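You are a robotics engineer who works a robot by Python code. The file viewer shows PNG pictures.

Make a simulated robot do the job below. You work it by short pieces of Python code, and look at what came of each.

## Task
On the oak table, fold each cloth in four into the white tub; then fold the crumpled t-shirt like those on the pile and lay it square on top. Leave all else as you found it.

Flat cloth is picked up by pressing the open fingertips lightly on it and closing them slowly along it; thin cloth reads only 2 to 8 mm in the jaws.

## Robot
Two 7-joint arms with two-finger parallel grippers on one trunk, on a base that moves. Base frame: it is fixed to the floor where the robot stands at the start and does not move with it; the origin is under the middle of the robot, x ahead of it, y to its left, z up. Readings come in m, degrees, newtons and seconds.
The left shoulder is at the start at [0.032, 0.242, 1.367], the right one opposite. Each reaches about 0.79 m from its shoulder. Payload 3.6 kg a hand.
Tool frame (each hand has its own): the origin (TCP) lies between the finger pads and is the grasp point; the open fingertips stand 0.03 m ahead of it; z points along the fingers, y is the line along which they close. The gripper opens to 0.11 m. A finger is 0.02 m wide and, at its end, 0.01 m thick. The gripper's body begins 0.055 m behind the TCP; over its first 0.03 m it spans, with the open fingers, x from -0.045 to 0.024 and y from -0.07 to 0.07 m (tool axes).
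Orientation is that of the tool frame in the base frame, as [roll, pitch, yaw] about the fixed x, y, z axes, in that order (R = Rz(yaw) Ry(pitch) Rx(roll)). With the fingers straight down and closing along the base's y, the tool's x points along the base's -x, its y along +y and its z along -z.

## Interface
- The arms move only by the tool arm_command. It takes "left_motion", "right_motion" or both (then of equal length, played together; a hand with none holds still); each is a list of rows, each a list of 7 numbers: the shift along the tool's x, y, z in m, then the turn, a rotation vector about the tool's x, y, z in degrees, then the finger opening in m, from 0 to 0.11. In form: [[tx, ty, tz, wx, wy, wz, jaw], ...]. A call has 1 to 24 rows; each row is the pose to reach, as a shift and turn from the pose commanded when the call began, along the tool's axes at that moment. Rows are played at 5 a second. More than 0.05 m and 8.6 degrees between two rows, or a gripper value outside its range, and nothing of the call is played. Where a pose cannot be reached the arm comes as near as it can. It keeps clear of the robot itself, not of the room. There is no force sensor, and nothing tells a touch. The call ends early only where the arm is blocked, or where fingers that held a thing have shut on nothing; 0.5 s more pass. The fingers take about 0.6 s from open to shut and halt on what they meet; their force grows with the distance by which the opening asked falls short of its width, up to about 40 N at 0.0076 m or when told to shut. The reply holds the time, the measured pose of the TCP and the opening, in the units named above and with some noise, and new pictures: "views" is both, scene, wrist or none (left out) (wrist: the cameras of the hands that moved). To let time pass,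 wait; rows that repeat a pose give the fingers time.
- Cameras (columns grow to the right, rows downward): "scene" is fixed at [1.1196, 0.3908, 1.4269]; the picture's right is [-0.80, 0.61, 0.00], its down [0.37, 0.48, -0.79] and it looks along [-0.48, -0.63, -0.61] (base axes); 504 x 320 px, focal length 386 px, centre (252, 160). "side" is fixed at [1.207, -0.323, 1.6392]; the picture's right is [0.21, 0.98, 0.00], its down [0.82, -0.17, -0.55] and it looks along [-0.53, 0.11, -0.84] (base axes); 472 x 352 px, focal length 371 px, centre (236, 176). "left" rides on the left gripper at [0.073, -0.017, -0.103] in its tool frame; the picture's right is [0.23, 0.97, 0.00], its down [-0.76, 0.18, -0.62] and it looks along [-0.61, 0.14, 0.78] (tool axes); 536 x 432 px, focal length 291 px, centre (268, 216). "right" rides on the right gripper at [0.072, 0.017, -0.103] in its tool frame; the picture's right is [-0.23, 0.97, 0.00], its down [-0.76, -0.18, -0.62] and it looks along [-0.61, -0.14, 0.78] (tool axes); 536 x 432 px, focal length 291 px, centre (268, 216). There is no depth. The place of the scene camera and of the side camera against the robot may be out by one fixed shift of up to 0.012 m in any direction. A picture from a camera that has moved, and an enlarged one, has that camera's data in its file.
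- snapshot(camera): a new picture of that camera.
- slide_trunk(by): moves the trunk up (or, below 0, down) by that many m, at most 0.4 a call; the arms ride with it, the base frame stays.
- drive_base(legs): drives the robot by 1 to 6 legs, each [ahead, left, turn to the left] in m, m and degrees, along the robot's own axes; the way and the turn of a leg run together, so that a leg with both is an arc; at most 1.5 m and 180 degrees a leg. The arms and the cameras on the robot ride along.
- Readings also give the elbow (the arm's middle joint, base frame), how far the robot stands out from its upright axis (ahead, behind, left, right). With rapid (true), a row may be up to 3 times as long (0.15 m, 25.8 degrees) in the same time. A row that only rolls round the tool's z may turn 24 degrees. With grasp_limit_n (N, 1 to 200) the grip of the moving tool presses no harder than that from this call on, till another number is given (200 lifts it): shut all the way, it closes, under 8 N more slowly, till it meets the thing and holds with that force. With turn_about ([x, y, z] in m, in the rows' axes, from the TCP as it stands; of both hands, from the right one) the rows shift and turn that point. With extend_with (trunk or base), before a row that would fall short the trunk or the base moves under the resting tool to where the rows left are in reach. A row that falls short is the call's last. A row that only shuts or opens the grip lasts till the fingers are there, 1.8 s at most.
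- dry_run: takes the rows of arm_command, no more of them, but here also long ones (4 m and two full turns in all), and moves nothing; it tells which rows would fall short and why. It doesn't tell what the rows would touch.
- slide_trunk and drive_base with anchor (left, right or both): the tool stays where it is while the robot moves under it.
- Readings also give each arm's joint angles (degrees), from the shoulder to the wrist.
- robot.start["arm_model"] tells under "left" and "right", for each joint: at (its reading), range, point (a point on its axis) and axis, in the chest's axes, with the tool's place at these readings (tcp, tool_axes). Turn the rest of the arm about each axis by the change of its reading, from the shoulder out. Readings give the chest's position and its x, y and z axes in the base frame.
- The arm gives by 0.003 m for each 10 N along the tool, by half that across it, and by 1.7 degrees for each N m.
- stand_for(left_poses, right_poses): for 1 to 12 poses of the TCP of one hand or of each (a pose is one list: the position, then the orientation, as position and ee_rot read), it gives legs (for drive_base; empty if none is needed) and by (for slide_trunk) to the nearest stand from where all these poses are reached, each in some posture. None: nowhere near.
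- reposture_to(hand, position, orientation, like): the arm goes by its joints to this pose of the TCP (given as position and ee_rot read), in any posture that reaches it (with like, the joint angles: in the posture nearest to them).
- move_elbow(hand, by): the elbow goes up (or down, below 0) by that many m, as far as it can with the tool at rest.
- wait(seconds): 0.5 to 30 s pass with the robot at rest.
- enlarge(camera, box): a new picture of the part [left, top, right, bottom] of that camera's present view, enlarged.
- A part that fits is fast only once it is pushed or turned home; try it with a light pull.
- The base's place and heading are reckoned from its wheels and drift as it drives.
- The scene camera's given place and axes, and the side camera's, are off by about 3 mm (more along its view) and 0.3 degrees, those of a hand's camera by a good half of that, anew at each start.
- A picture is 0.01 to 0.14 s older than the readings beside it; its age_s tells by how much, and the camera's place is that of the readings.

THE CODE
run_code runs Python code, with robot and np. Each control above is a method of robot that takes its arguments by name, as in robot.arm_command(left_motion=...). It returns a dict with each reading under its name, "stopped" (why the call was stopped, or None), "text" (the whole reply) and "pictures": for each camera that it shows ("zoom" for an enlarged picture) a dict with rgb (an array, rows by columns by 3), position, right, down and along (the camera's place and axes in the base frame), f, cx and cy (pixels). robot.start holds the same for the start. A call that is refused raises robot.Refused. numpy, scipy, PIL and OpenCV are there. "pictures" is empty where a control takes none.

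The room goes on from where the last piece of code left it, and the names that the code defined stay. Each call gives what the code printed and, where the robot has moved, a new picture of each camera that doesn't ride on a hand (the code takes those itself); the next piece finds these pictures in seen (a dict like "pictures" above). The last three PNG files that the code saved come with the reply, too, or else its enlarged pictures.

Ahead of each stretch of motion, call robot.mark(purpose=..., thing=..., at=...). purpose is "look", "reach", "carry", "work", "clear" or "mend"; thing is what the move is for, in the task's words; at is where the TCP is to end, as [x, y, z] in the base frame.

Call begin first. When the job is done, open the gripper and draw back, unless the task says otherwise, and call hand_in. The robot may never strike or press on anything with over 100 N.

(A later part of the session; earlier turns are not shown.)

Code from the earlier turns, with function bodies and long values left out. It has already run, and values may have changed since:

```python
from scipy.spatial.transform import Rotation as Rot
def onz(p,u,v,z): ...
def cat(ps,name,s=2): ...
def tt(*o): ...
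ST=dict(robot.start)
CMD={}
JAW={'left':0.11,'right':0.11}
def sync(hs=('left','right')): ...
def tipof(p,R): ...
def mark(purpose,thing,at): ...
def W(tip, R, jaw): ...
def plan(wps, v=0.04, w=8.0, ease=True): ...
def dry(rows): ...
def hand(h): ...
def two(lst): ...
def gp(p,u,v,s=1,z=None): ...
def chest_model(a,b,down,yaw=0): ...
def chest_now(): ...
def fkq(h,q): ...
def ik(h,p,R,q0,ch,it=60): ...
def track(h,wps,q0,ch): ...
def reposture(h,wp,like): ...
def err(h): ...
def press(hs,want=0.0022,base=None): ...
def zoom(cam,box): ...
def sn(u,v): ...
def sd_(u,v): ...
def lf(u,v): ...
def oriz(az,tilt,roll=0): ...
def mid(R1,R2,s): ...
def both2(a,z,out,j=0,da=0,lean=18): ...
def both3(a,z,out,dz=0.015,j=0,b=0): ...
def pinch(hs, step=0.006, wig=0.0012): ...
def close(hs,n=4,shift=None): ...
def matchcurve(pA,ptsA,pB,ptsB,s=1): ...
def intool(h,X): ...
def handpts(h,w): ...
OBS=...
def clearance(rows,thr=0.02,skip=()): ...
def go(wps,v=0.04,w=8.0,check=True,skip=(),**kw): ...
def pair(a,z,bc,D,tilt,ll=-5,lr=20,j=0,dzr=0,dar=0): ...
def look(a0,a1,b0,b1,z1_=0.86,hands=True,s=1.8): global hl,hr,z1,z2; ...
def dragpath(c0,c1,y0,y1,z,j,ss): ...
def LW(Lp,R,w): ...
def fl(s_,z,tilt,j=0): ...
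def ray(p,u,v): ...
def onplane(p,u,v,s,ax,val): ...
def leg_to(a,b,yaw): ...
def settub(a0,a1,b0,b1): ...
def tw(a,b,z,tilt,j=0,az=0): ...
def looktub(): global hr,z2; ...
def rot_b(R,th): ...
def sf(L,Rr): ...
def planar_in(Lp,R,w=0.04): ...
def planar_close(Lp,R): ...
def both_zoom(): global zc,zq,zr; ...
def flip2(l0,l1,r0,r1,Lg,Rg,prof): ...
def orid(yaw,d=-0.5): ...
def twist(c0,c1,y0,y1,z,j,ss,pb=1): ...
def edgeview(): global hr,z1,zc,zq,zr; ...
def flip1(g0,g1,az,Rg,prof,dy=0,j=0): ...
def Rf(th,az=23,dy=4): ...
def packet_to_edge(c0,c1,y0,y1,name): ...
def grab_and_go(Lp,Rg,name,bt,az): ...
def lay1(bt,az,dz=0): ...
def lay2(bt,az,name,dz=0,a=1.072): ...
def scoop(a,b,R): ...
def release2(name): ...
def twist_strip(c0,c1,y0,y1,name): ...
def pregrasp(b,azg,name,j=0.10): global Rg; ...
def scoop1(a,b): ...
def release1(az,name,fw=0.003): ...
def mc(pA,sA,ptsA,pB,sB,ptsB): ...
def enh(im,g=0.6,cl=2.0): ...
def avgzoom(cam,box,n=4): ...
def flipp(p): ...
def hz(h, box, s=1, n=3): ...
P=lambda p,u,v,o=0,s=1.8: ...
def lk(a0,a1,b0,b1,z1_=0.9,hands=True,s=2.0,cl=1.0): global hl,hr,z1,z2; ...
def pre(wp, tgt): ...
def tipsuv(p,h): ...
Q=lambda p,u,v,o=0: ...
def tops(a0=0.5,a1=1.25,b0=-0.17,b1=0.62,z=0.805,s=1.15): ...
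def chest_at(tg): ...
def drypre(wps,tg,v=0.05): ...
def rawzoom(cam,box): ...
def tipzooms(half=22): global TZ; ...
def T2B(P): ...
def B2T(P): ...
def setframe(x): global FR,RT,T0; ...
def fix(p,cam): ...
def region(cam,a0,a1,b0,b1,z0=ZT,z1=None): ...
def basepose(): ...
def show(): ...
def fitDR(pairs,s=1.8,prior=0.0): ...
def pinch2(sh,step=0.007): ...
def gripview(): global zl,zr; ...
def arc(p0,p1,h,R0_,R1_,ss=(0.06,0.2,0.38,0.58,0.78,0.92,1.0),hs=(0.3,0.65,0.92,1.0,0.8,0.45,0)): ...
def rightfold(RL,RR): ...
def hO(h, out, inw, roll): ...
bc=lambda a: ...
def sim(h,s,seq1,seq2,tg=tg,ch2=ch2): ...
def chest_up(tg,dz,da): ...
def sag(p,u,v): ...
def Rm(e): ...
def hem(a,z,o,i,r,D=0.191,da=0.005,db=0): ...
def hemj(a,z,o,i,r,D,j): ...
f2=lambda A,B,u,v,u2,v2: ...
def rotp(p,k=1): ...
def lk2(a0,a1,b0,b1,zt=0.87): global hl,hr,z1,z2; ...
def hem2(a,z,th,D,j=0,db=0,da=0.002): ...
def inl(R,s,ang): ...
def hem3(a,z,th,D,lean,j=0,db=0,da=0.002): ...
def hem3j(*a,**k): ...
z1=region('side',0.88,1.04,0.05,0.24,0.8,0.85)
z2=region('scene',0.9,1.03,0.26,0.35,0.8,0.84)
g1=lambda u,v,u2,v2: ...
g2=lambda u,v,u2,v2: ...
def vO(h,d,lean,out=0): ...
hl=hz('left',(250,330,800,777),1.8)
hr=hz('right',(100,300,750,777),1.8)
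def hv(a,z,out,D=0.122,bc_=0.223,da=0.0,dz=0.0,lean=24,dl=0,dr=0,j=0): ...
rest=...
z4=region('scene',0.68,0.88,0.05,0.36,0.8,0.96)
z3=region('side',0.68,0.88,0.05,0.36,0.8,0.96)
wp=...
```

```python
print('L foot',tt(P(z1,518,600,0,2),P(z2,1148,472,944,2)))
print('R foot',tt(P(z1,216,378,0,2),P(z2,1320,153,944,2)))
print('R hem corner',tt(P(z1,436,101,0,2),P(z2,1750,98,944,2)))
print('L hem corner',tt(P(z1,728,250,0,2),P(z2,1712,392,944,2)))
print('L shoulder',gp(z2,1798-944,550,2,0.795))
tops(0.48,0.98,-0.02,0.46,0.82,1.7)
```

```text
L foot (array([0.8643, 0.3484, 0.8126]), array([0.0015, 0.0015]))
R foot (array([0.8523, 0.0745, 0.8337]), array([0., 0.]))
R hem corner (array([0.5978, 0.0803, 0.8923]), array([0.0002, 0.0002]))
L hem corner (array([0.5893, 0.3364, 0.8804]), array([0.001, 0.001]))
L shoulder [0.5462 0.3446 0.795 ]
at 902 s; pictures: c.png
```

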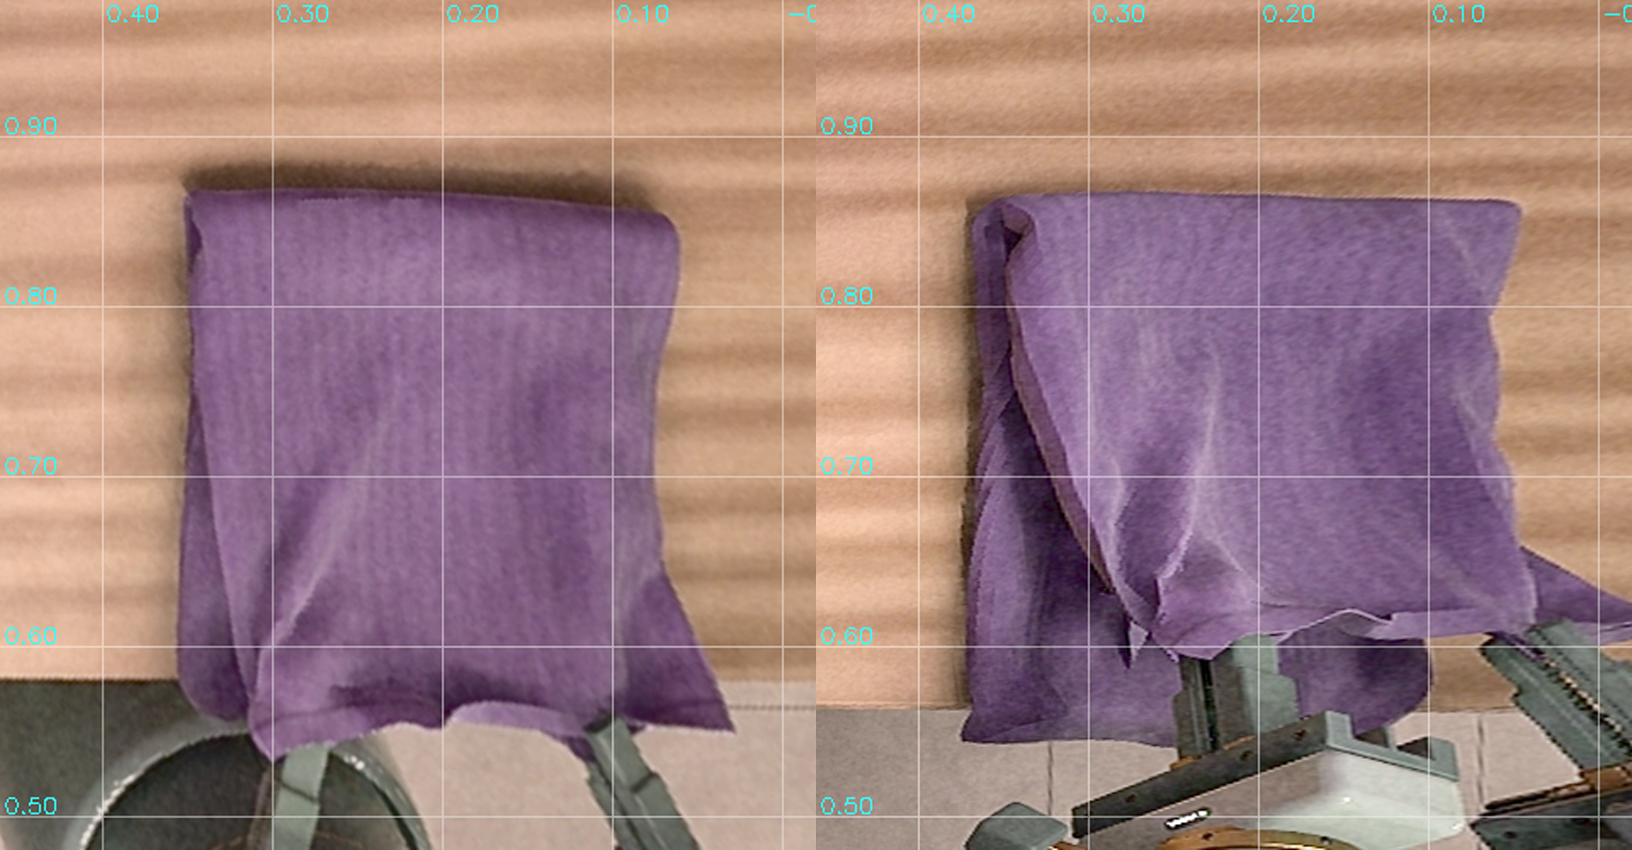

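```python
mark('work','t-shirt',(0.535,0.23,0.842))
wp=two([hv(0.575,0.872,68,D=0.152,bc_=0.234,dl=3,dr=-15),hv(0.565,0.852,70,D=0.15,bc_=0.235,dl=2,dr=-13),hv(0.56,0.834,72,D=0.148,bc_=0.235,dl=0,dr=-10)])
go(wp,v=0.008,w=4)
show();lk2(0.5,0.9,0.03,0.4,0.86);tops(0.48,0.98,-0.02,0.46,0.82,1.7)
```

```text
left tip [0.56   0.3093 0.8345] err mm [0.  0.4 0.5] z [ 0.87 -0.41 -0.28] w 0.0026 q [ 14.  49. -80. 123. -49. -62.  30.] elb [0.32 0.67 0.99]
right tip [0.5596 0.1607 0.835 ] err mm [-0.5 -0.2  0.9] z [ 0.89  0.4  -0.21] w 0.0033 q [ 15.  38. -83. 117. -51. -67.  38.] elb [ 0.32 -0.2   0.96]
base [ 0.217  0.208 -0.454] chest [0.2609 0.2102 1.222 ] trunk [-0.335, 0.428] t 904.2
at 904 s; pictures: scene, side, a.png, b.png, c.png
```

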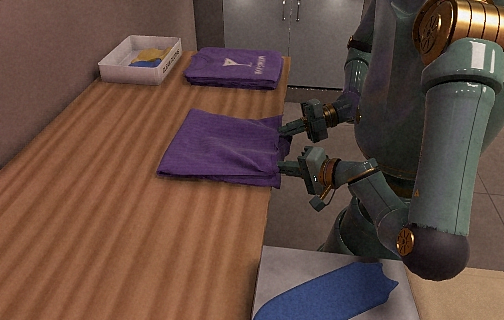

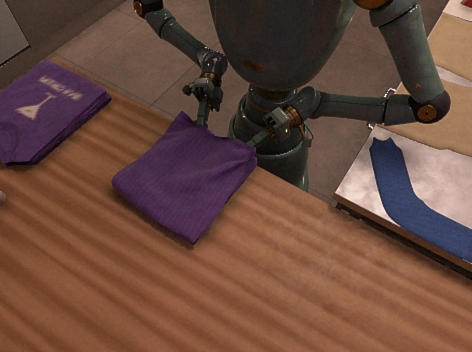

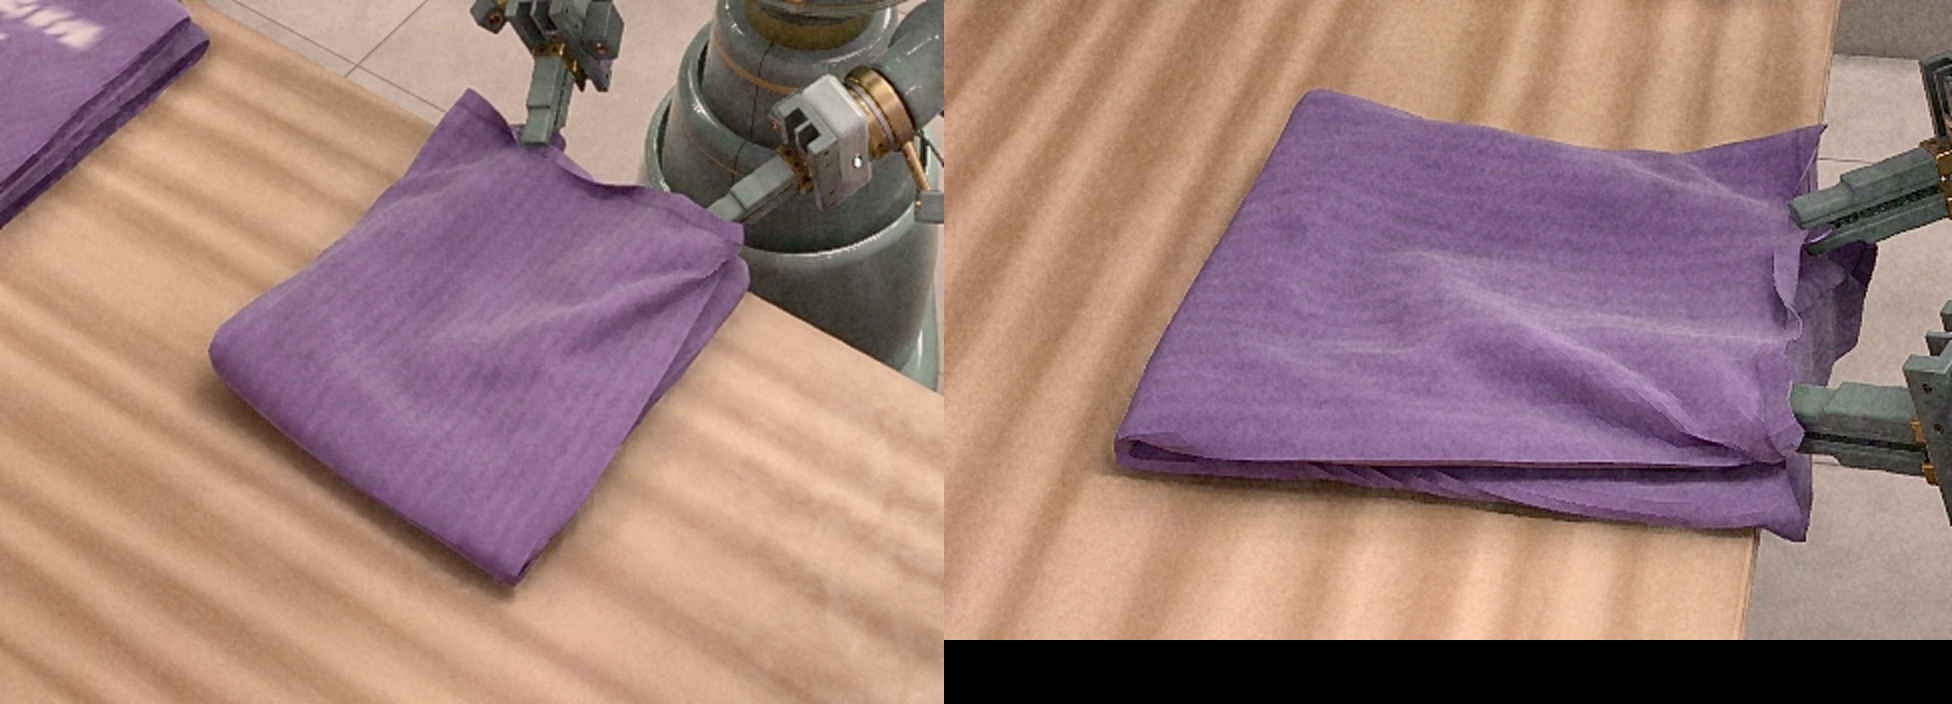

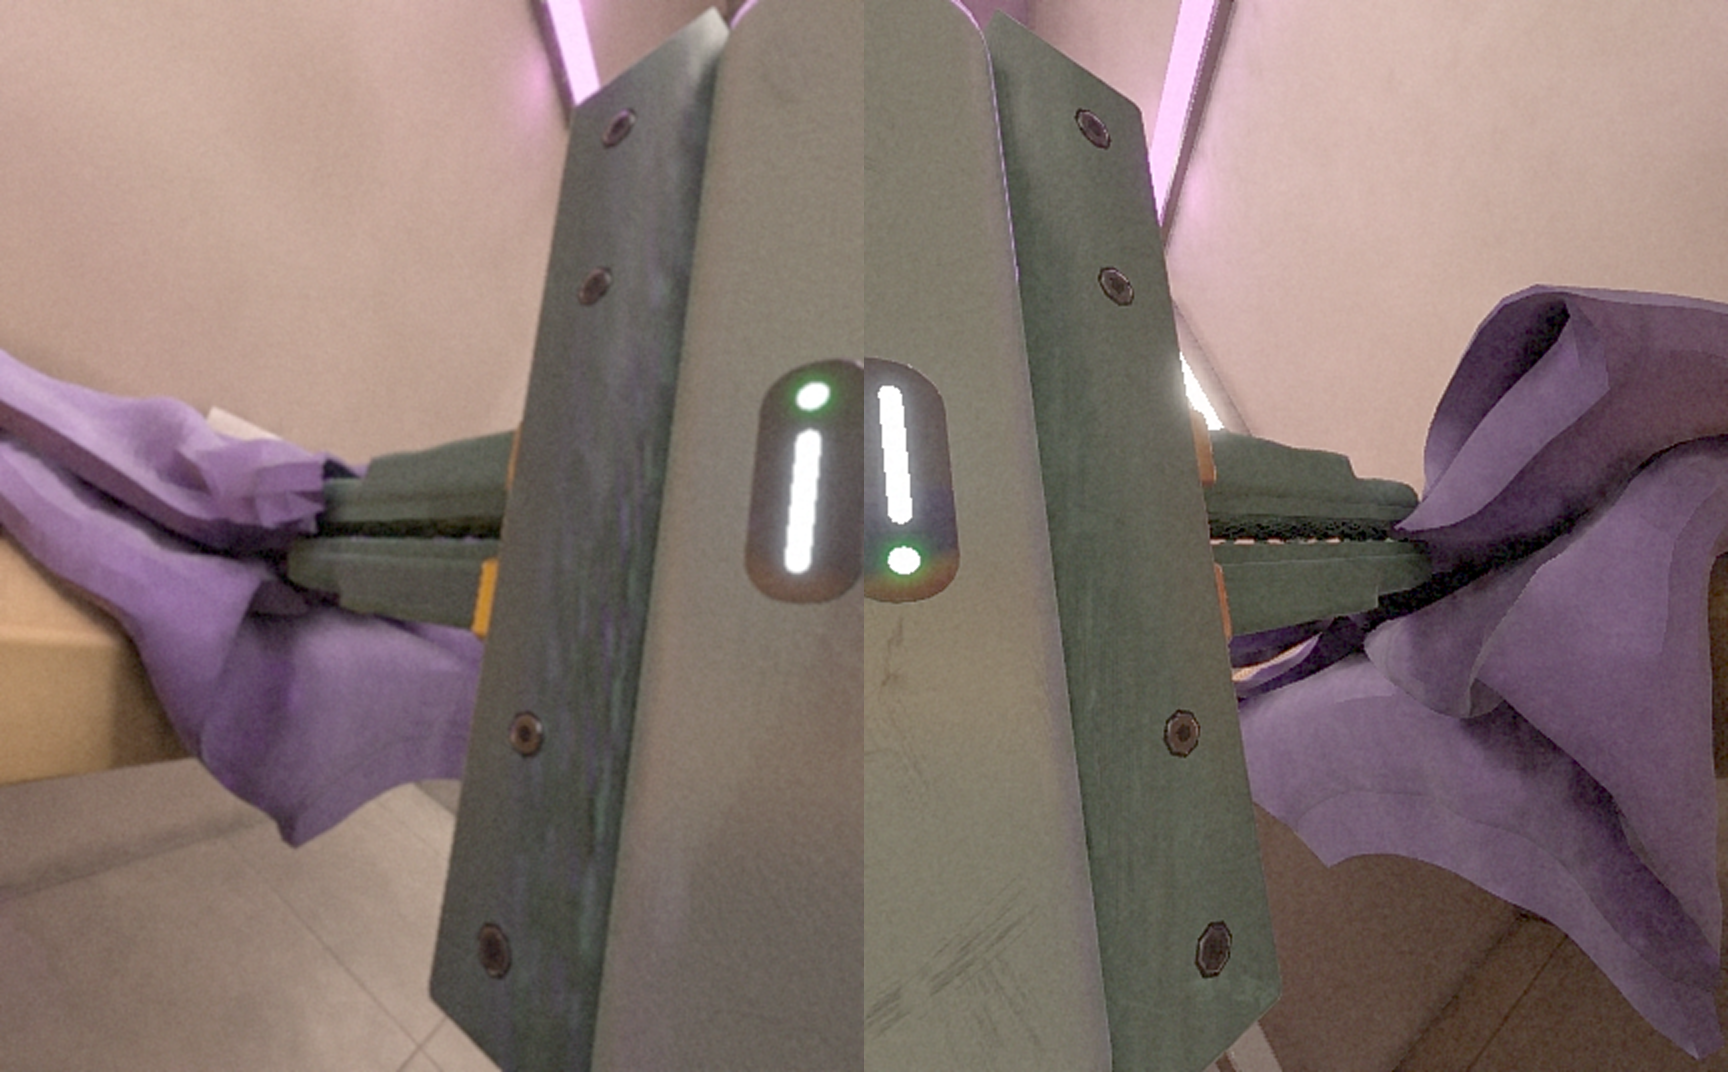

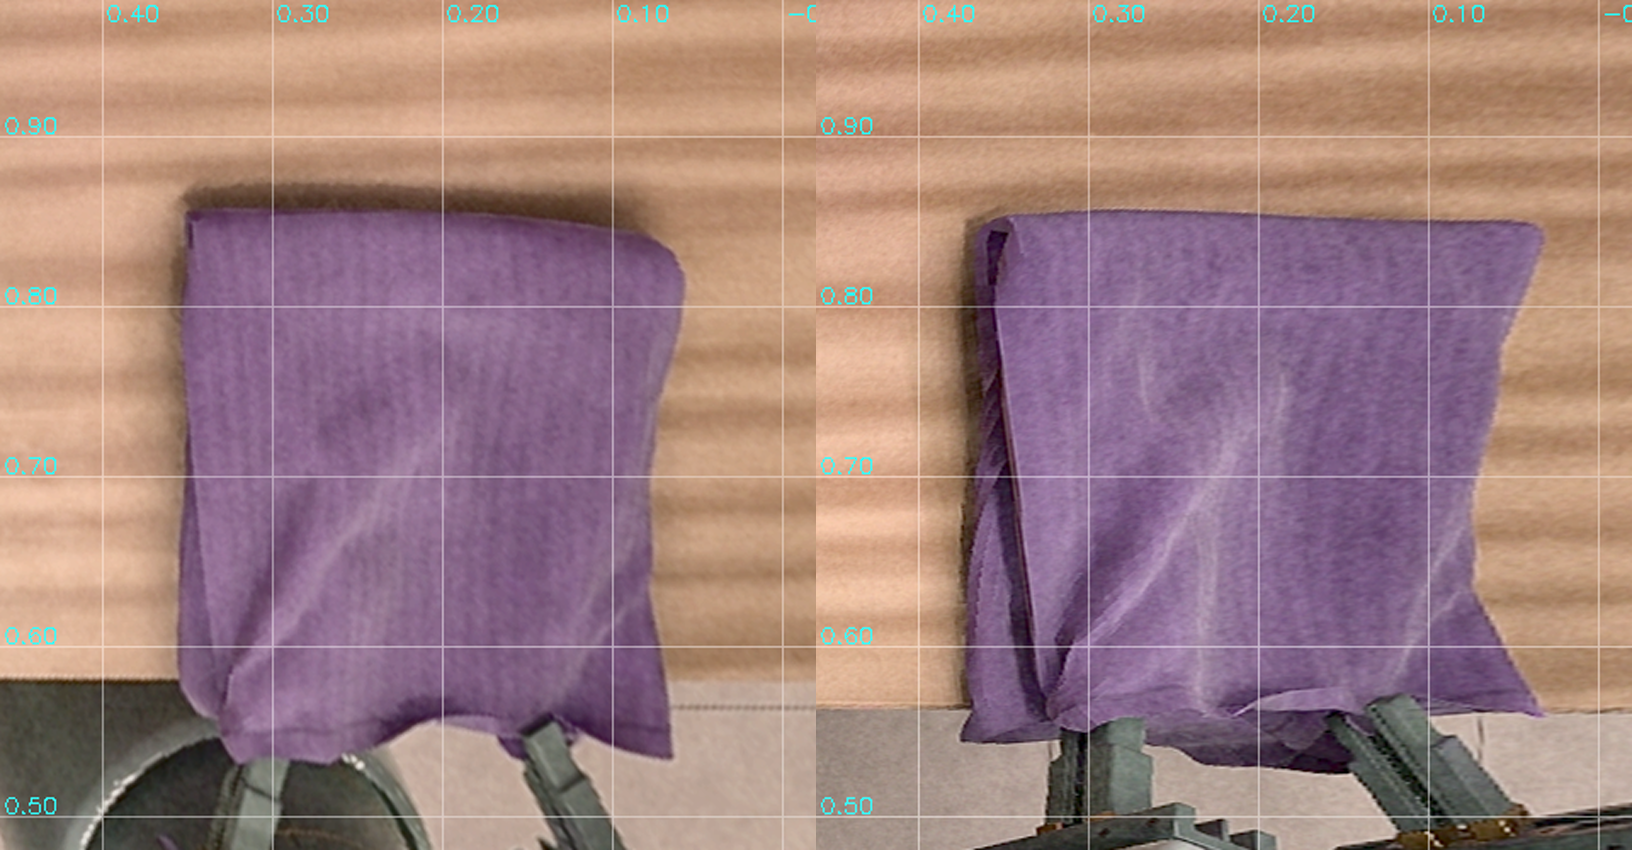

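```python
PL=lambda x,y:(hl,536-y/2,x/2)
PR=lambda x,y:(hr,y/2,432-(x-864)/2)
print('L neck pt',tt(PL(295,848),PR(1330,865)))
print('L shoulder corner',tt(PL(248,595),P(z2,1803,540,944,2)),tt(PL(200,760),P(z2,1803,540,944,2)))
print('R low pt',tt(PR(1705,1058),P(z2,1860,335,944,2)),tt(PR(1705,1058),P(z2,1875,245,944,2)))
print('R fold',tt(PR(1365,645),P(z2,1875,245,944,2)),tt(PR(1480,710),P(z2,1875,245,944,2)))
print('R hem corner',tt(P(z1,470,89,0,2),P(z2,1826,125,944,2)))
z4=region('scene',0.49,0.64,0.06,0.37,0.72,0.86)
z3=region('side',0.49,0.64,0.06,0.37,0.72,0.86)
cat([enh(z4['rgb'],0.5,2)],'a.png',3)
cat([enh(z3['rgb'],0.5,2)],'b.png',2.6)
```

```text
L neck pt (array([0.5458, 0.2776, 0.7424]), array([0.0016, 0.0016]))
L shoulder corner (array([0.5416, 0.3581, 0.816 ]), array([0.0084, 0.0084])) (array([0.5468, 0.3331, 0.7817]), array([0.0015, 0.0015]))
R low pt (array([0.5278, 0.1214, 0.7422]), array([0.0037, 0.0037])) (array([0.515 , 0.093 , 0.7754]), array([0.0138, 0.0138]))
R fold (array([0.5259, 0.1457, 0.818 ]), array([0.0008, 0.0008])) (array([0.5252, 0.1228, 0.8018]), array([0.002, 0.002]))
R hem corner (array([0.5566, 0.0886, 0.8527]), array([0.0003, 0.0003]))
at 904 s; pictures: a.png, b.png
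```

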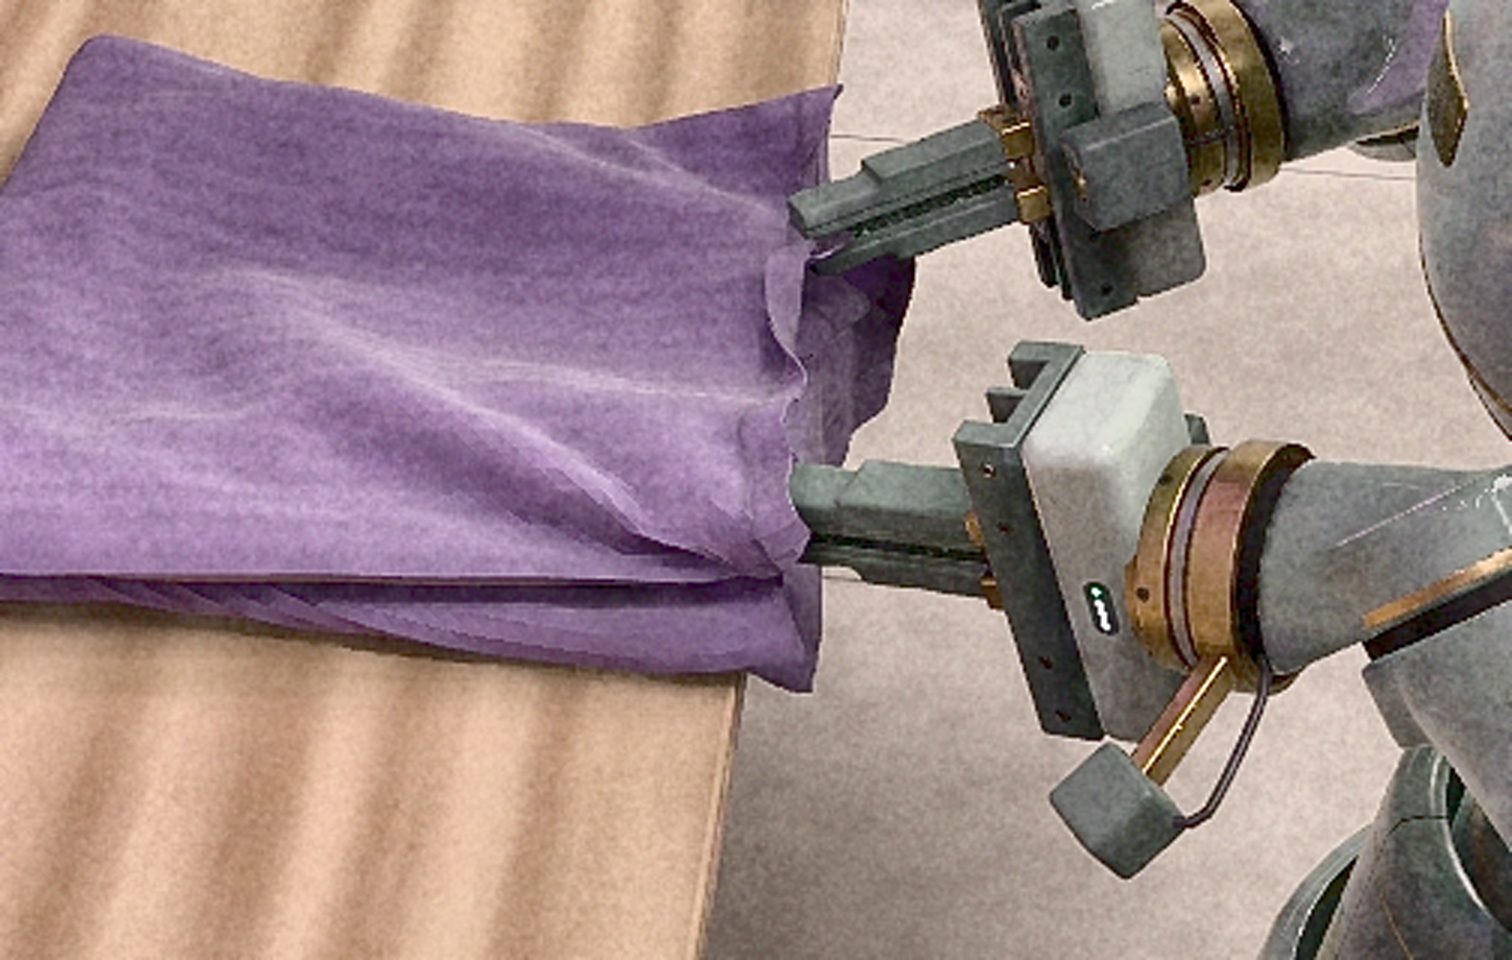

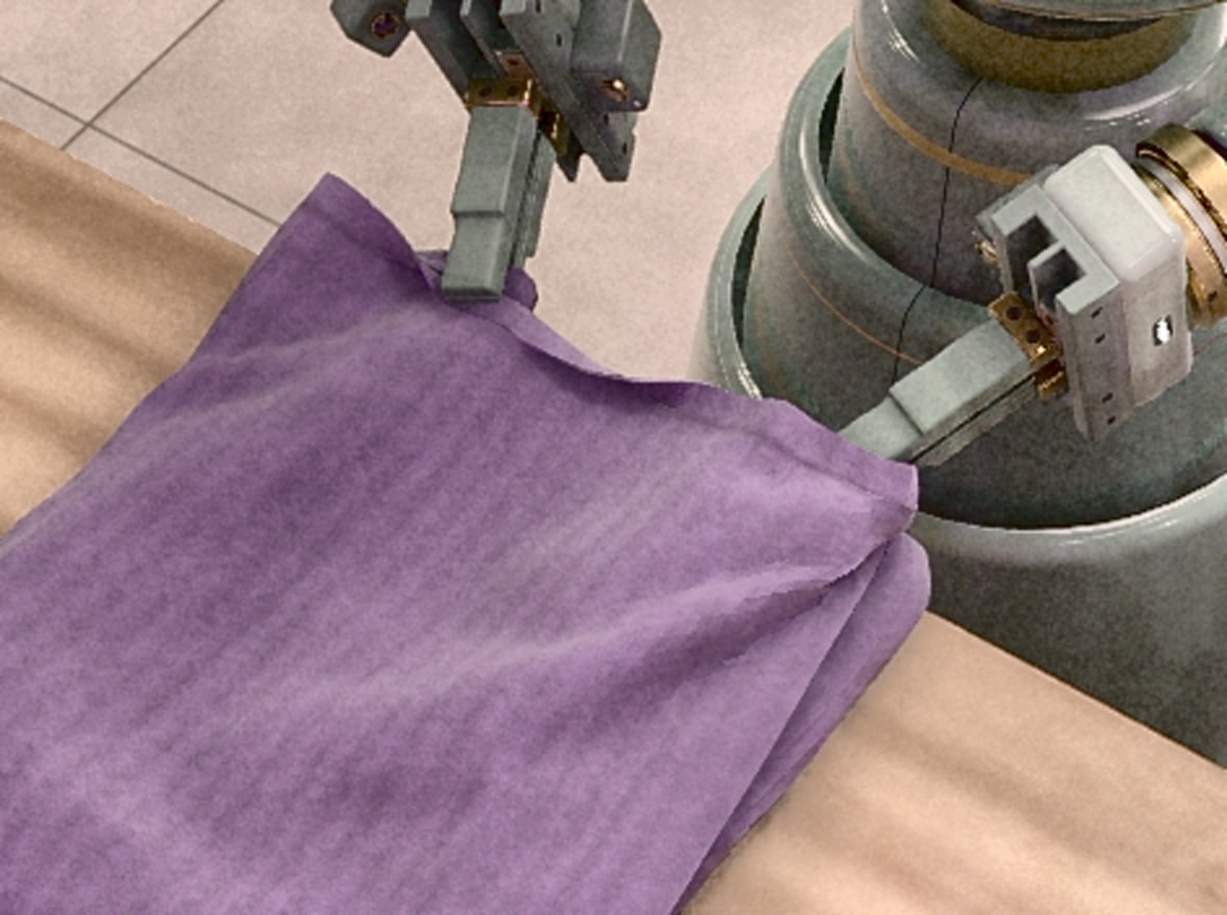

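```python
print(OBS)
mark('work','t-shirt',(0.512,0.24,0.84))
go({'left':[W((0.54,0.316,0.832),vO('left',0,24,73),0)],'right':[W((0.537,0.162,0.833),vO('right',-12,24,73),0)]},v=0.006,w=4)
def SL(az,p): return oriz(-az,90-p,-90)
def SR(az,p): return oriz(az,90-p,90)
print(np.degrees(Rot.from_matrix(SL(25,15)@CMD['left'][1].T).as_rotvec()),np.degrees(Rot.from_matrix(SR(25,15)@CMD['right'][1].T).as_rotvec()))
show();lk2(0.5,0.9,0.03,0.4,0.86);tops(0.48,0.98,-0.02,0.46,0.82,1.7)
```

```text
{'table': ((0.562, -0.46, 0.76), (1.262, 1.3, 0.8)), 'pile': ((0.585, -0.45, 0.8), (0.945, -0.16, 0.834)), 'wall': ((1.265, -2, 0), (1.5, 2, 3)), 'tubN': ((1.012, -0.428, 0.8), (1.024, -0.142, 0.87)), 'tubF': ((1.22, -0.428, 0.8), (1.232, -0.142, 0.87)), 'tubL': ((1.016, -0.15, 0.8), (1.228, -0.13799999999999998, 0.87)), 'tubR': ((1.016, -0.432, 0.8), (1.228, -0.42, 0.87)), 'steel': ((-0.5, 0.55, 0.7), (0.56, 1.3, 0.86))}
[ 5.9918 -3.3333 -1.8986] [-17.5665  -3.3342   5.0715]
left tip [0.5403 0.3169 0.833 ] err mm [0.3 0.9 0.9] z [ 0.87 -0.41 -0.26] w 0.0026 q [ 12.  50. -83. 123. -54. -65.  34.] elb [0.31 0.67 1.  ]
right tip [0.5366 0.162  0.8336] err mm [-0.5 -0.   0.5] z [ 0.9   0.4  -0.18] w 0.0033 q [ 12.  38. -84. 116. -57. -69.  43.] elb [ 0.3  -0.2   0.96]
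base [ 0.217  0.208 -0.454] chest [0.2611 0.2101 1.2215] trunk [-0.335, 0.428] t 905.5
at 906 s; pictures: scene, side, a.png, b.png, c.png
```

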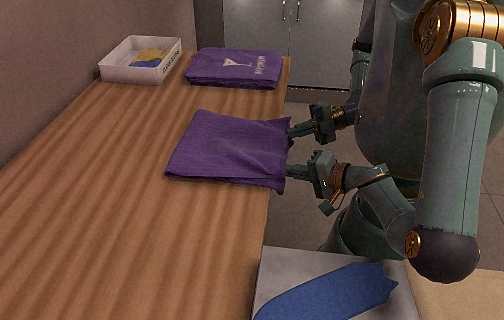

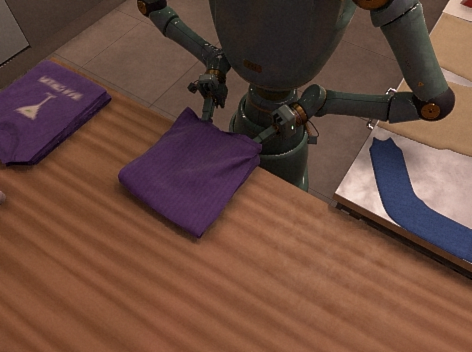

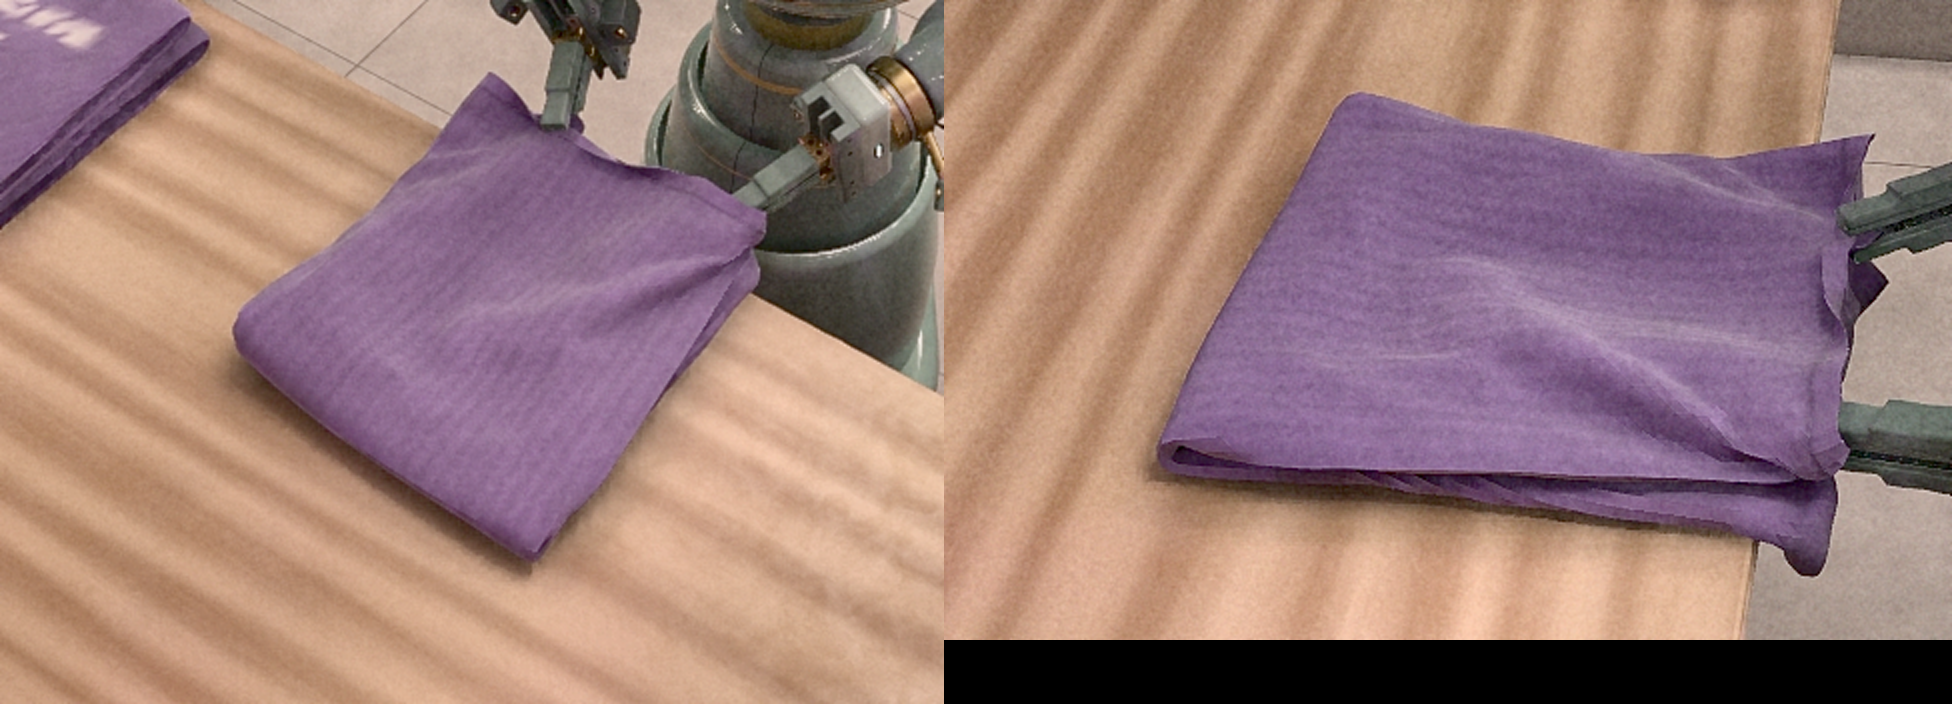

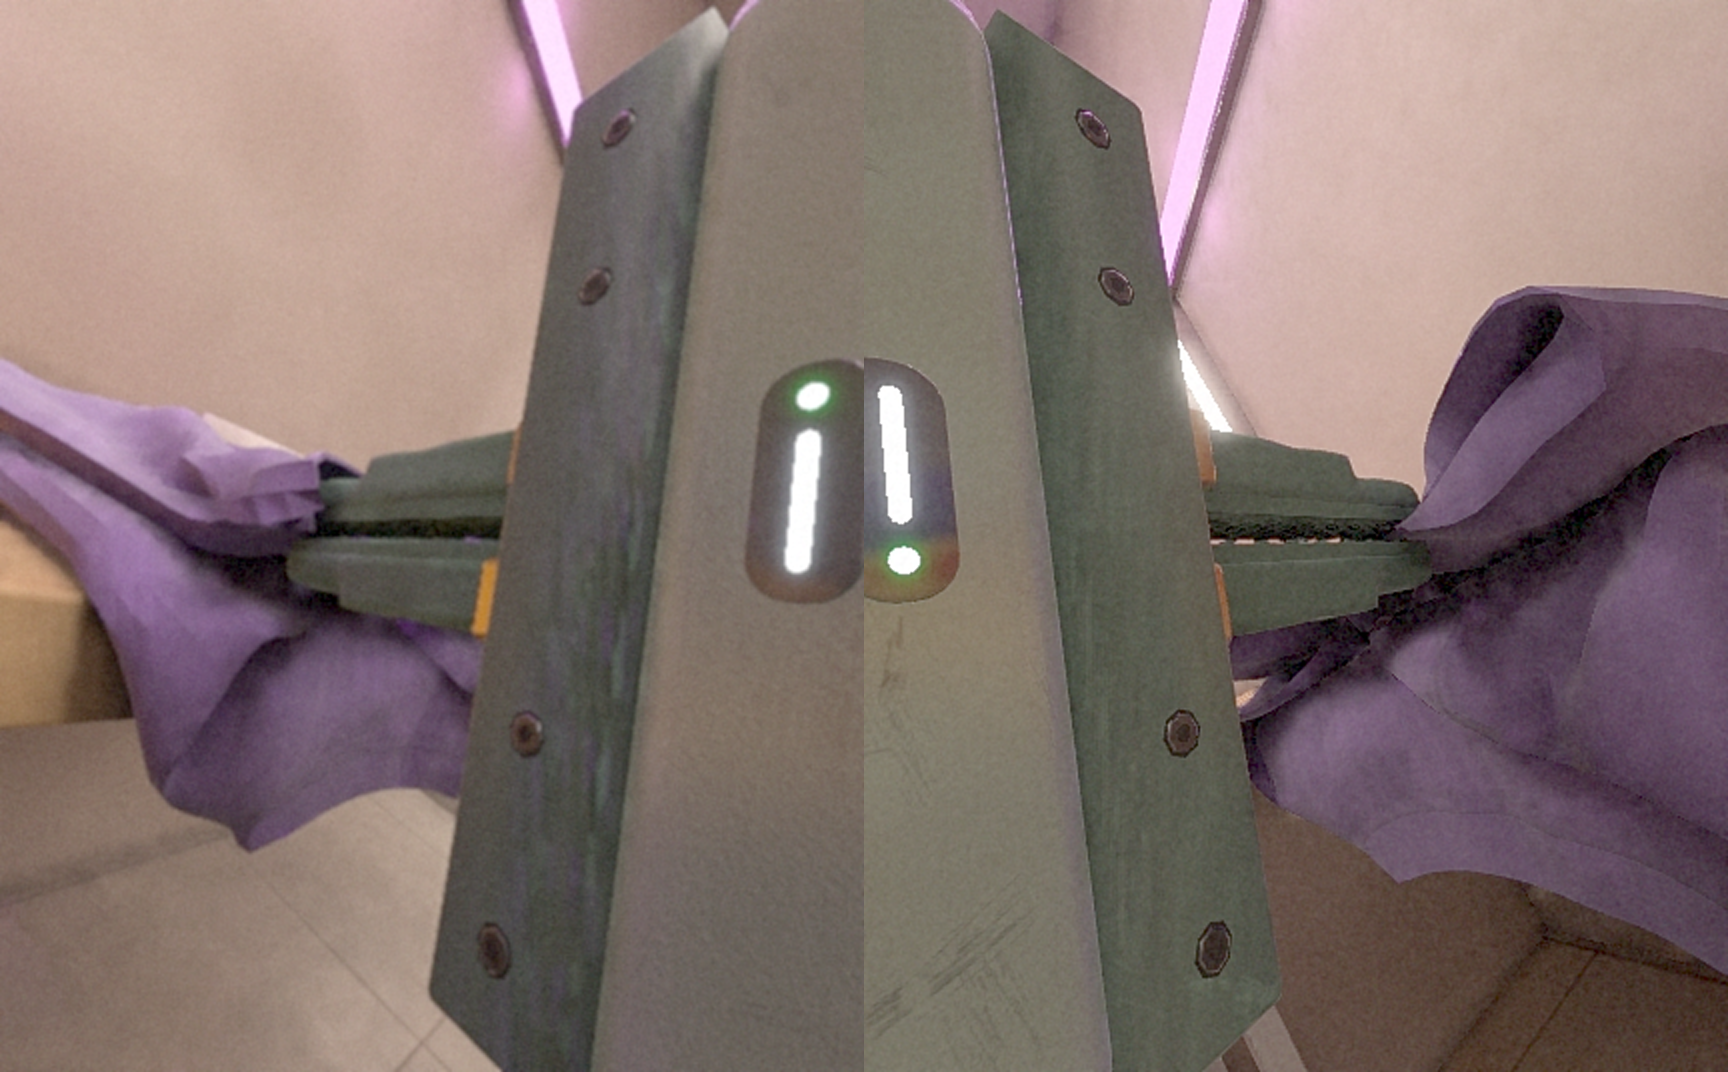

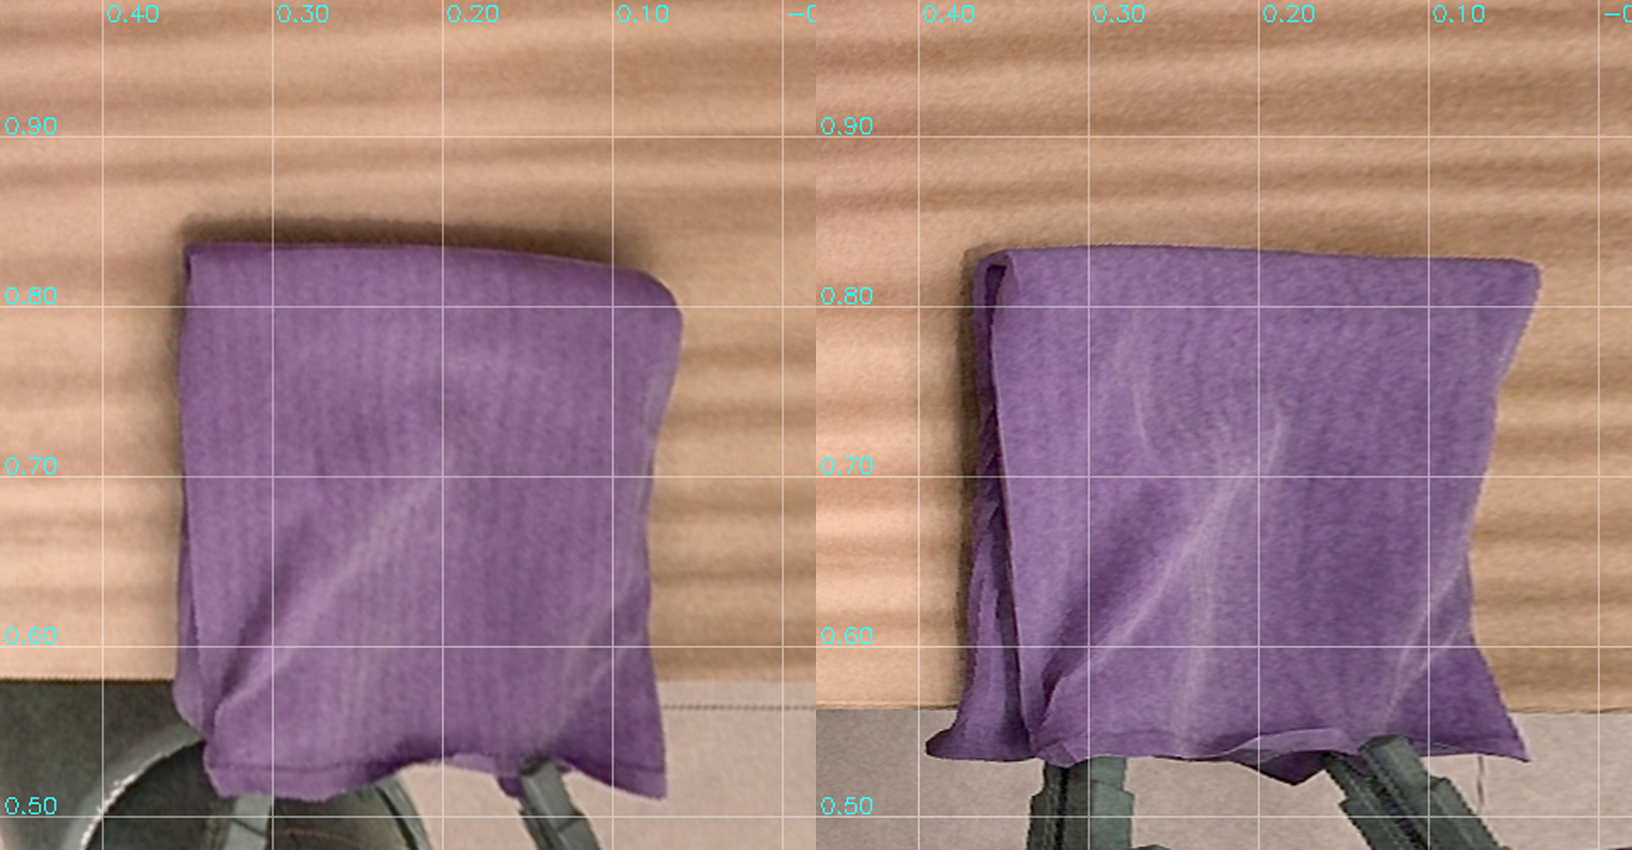

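```python
PL=lambda x,y:(hl,536-y/2,x/2)
PR=lambda x,y:(hr,y/2,432-(x-864)/2)
print('L neck pt',tt(PL(250,850),PR(1400,880)))
print('L shoulder corner',tt(PL(160,790),P(z2,1812,575,944,2)))
def onA(p,a):
    o=B2T(p[0]['position']);q=B2T(onz(p[0],p[1],p[2],o[2]-0.05));d=q-o;return o+d*(a-o[0])/d[0]
print('table lower edge',onA(PL(10,725),0.565),onA(PL(110,720),0.565),'top edge',onA(PL(10,597),0.565),gp(hl,536-597/2,5,1,0.8))
def armclear(h,q,ch):
    c,Rc=ch;x,R_,ax,pts=fkq(h,q);Pt=np.array([Rc@p+c for p in list(pts)+[x]])
    lo=np.array([-0.5,0.555,0.5]);hi=np.array([0.56,1.3,0.845]);m=9
    for i,j,r in ((2,3,0.062),(3,4,0.055),(4,5,0.047),(5,6,0.047)):
        for s in np.linspace(0,1,12):
            X=Pt[i]*(1-s)+Pt[j]*s;m=min(m,np.linalg.norm(np.maximum(np.maximum(lo-X,X-hi),0))-r)
    return m
print(chest_now(),armclear('left',ST['left_joint angles'],chest_now()))
```

```text
L neck pt (array([0.5463, 0.2784, 0.7247]), array([0.0018, 0.0018]))
L shoulder corner (array([0.5416, 0.334 , 0.7626]), array([0.001, 0.001]))
table lower edge [0.565  0.36   0.7673] [0.565  0.3364 0.7667] top edge [0.565  0.3715 0.7963] [0.5556 0.3768 0.8   ]
(array([0.2611, 0.2101, 1.2215]), array([[ 0.993 ,  0.0058,  0.1185],
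       [-0.0058,  1.    , -0.0007],
       [-0.1184,  0.    ,  0.993 ]])) 0.03923601632100475
at 906 s; pictures: none, as the robot has not moved
```

```python
Lp=lambda a,b,z,az,p,w: LW((a,b,z),SL(az,p),w)
Rp=lambda a,b,z,az,p,w: LW((a,b,z),SR(az,p),w)
Lpath=[Lp(0.505,0.345,0.82,27,12,0.03),Lp(0.50,0.365,0.755,30,2,0.11),Lp(0.585,0.315,0.753,30,2,0.11),Lp(0.558,0.315,0.775,30,2,0.1),Lp(0.558,0.315,0.805,30,8,0.0)]
Rpath=[Rp(0.50,0.14,0.82,30,12,0.03),Rp(0.50,0.07,0.78,45,2,0.08),Rp(0.555,0.07,0.77,55,2,0.09),Rp(0.555,0.135,0.77,55,2,0.09),Rp(0.558,0.135,0.805,50,8,0.0)]
for tg in ((0.217,0.208,-0.45),(0.217,0.14,0),(0.22,0.10,0),(0.24,0.12,0)):
    ch=chest_at(tg);print(tg)
    for h,path in (('left',Lpath),('right',Rpath)):
        q=ST[h+'_joint angles'];q,e,el=ik(h,*CMD[h][:2],q,ch)
        for p,R,j in path:
            q,e,el=ik(h,p,R,q,ch);print('  ',h,np.round(tipof(p,R),3),np.round(q),'err %.3f'%e,'elb',np.round(el,2),'steel %.3f'%armclear(h,q,ch))
print(dry(plan({'left':Lpath,'right':Rpath},0.03,8))[:600])
print(clearance(plan({'left':Lpath,'right':Rpath},0.03,8)))
```

```text
(0.217, 0.208, -0.45)
   left [0.508 0.344 0.835] [  9.  56. -86. 122. -66. -67.  38.] err 0.000 elb [0.29 0.69 1.02] steel 0.030
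   left [0.502 0.364 0.81 ] [  8.  54. -86. 107. -86. -72.  61.] err 0.000 elb [0.29 0.69 1.01] steel -0.020
   left [0.587 0.314 0.808] [ 17.  45. -83. 103. -80. -60.  54.] err 0.000 elb [0.33 0.65 0.98] steel -0.005
   left [0.56  0.314 0.825] [ 14.  47. -83. 109. -79. -63.  50.] err 0.000 elb [0.32 0.66 0.99] steel 0.003
   left [0.558 0.315 0.805] [ 14.  48. -83. 109. -73. -59.  44.] err 0.000 elb [0.32 0.66 0.99] steel 0.004
   right [0.503 0.142 0.835] [ 14.  46. -92. 121. -60. -67.  29.] err 0.000 elb [ 0.31 -0.24  0.98] steel 0.448
   right [0.501 0.071 0.82 ] [ 22.  58. -97. 108. -97. -62.  69.] err 0.000 elb [ 0.32 -0.28  1.04] steel 0.554
   right [0.556 0.071 0.815] [  35.   57. -101.  100. -110.  -55.   87.] err 0.000 elb [ 0.37 -0.28  1.05] steel 0.572
   right [0.556 0.136 0.815] [  33.   50.  -98.  102. -104.  -48.   74.] err 0.000 elb [ 0.37 -0.25  1.02] steel 0.507
   right [0.558 0.135 0.805] [ 29.  50. -92. 106. -93. -41.  58.] err 0.000 elb [ 0.36 -0.25  1.01] steel 0.498
(0.217, 0.14, 0)
   left [0.508 0.344 0.835] [  8.  67. -85. 121. -74. -65.  52.] err 0.000 elb [0.29 0.66 1.07] steel 0.047
   left [0.502 0.364 0.81 ] [  7.  62. -84. 105. -90. -75.  74.] err 0.000 elb [0.28 0.65 1.05] steel -0.006
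   left [0.587 0.314 0.808] [ 16.  54. -81. 102. -86. -61.  66.] err 0.000 elb [0.32 0.62 1.02] steel 0.014
   left [0.56  0.314 0.825] [ 13.  57. -82. 108. -85. -63.  62.] err 0.000 elb [0.31 0.63 1.03] steel 0.023
   left [0.558 0.315 0.805] [ 13.  57. -82. 109. -81. -58.  57.] err 0.000 elb [0.31 0.63 1.03] steel 0.025
   right [0.503 0.142 0.835] [ 14.  34. -92. 116. -54. -71.  21.] err 0.000 elb [ 0.32 -0.25  0.95] steel 0.448
   right [0.501 0.071 0.82 ] [ 23.  49. -99. 109. -88. -61.  55.] err 0.000 elb [ 0.34 -0.32  1.  ] steel 0.554
   right [0.556 0.071 0.815] [  37.   49. -103.  102.  -99.  -51.   72.] err 0.000 elb [ 0.39 -0.32  1.02] steel 0.572
   right [0.556 0.136 0.815] [ 34.  40. -99. 101. -92. -46.  60.] err 0.000 elb [ 0.4  -0.28  0.99] steel 0.507
   right [0.558 0.135 0.805] [ 30.  40. -94. 105. -79. -42.  43.] err 0.000 elb [ 0.38 -0.28  0.98] steel 0.498
(0.22, 0.1, 0)
   left [0.508 0.344 0.835] [  7.  72. -84. 119. -79. -66.  61.] err 0.000 elb [0.29 0.63 1.1 ] steel 0.056
   left [0.502 0.364 0.81 ] [  6.  66. -83. 102. -92. -78.  82.] err 0.000 elb [0.28 0.62 1.07] steel 0.003
   left [0.587 0.314 0.808] [ 15.  58. -81. 101. -90. -63.  74.] err 0.000 elb [0.32 0.6  1.03] steel 0.027
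   left [0.56  0.314 0.825] [ 12.  62. -81. 107. -89. -65.  71.] err 0.000 elb [0.3  0.61 1.05] steel 0.035
   left [0.558 0.315 0.805] [ 13.  62. -81. 108. -85. -60.  66.] err 0.000 elb [0.3  0.61 1.05] steel 0.037
   right [0.503 0.142 0.835] [ 14.  26. -92. 113. -52. -72.  18.] err 0.000 elb [ 0.32 -0.25  0.93] steel 0.448
   right [0.501 0.071 0.82 ] [  24.   43. -100.  108.  -82.  -61.   49.] err 0.000 elb [ 0.35 -0.33  0.98] steel 0.554
   right [0.556 0.071 0.815] [  37.   43. -104.  102.  -92.  -50.   64.] err 0.000 elb [ 0.4  -0.33  1.  ] steel 0.572
   right [0.556 0.136 0.815] [  35.   34. -100.   99.  -85.  -46.   53.] err 0.000 elb [ 0.41 -0.29  0.97] steel 0.507
   right [0.558 0.135 0.805] [ 31.  34. -96. 103. -72. -44.  36.] err 0.000 elb [ 0.39 -0.29  0.97] steel 0.498
(0.24, 0.12, 0)
   left [0.508 0.344 0.835] [  5.  70. -85. 121. -78. -69.  57.] err 0.000 elb [0.3  0.65 1.08] steel 0.052
   left [0.502 0.364 0.81 ] [  4.  64. -85. 104. -92. -80.  78.] err 0.000 elb [0.3  0.63 1.06] steel -0.001
   left [0.587 0.314 0.808] [ 13.  57. -82. 103. -88. -65.  69.] err 0.000 elb [0.33 0.61 1.03] steel 0.021
   left [0.56  0.314 0.825] [ 10.  60. -82. 109. -87. -67.  66.] err 0.000 elb [0.32 0.62 1.04] steel 0.029
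   left [0.558 0.315 0.805] [ 11.  60. -83. 110. -84. -62.  61.] err 0.000 elb [0.32 0.62 1.04] steel 0.031
   right [0.503 0.142 0.835] [ 12.  30. -93. 115. -55. -73.  20.] err 0.000 elb [ 0.33 -0.25  0.94] steel 0.448
   right [0.501 0.071 0.82 ] [  22.   46. -102.  109.  -85.  -63.   51.] err 0.000 elb [ 0.36 -0.32  0.99] steel 0.554
   right [0.556 0.071 0.815] [  35.   47. -105.  104.  -95.  -52.   65.] err 0.000 elb [ 0.41 -0.33  1.01] steel 0.572
   right [0.556 0.136 0.815] [  33.   38. -101.  102.  -88.  -48.   54.] err 0.000 elb [ 0.42 -0.29  0.98] steel 0.507
   right [0.558 0.135 0.805] [ 29.  38. -97. 106. -75. -46.  38.] err 0.000 elb [ 0.4  -0.29  0.97] steel 0.498
every row is in reach
{('left', 'steel'): (0.012, 5), ('right', 'table'): (-0.01, 12)}
at 906 s; pictures: scene, side
```

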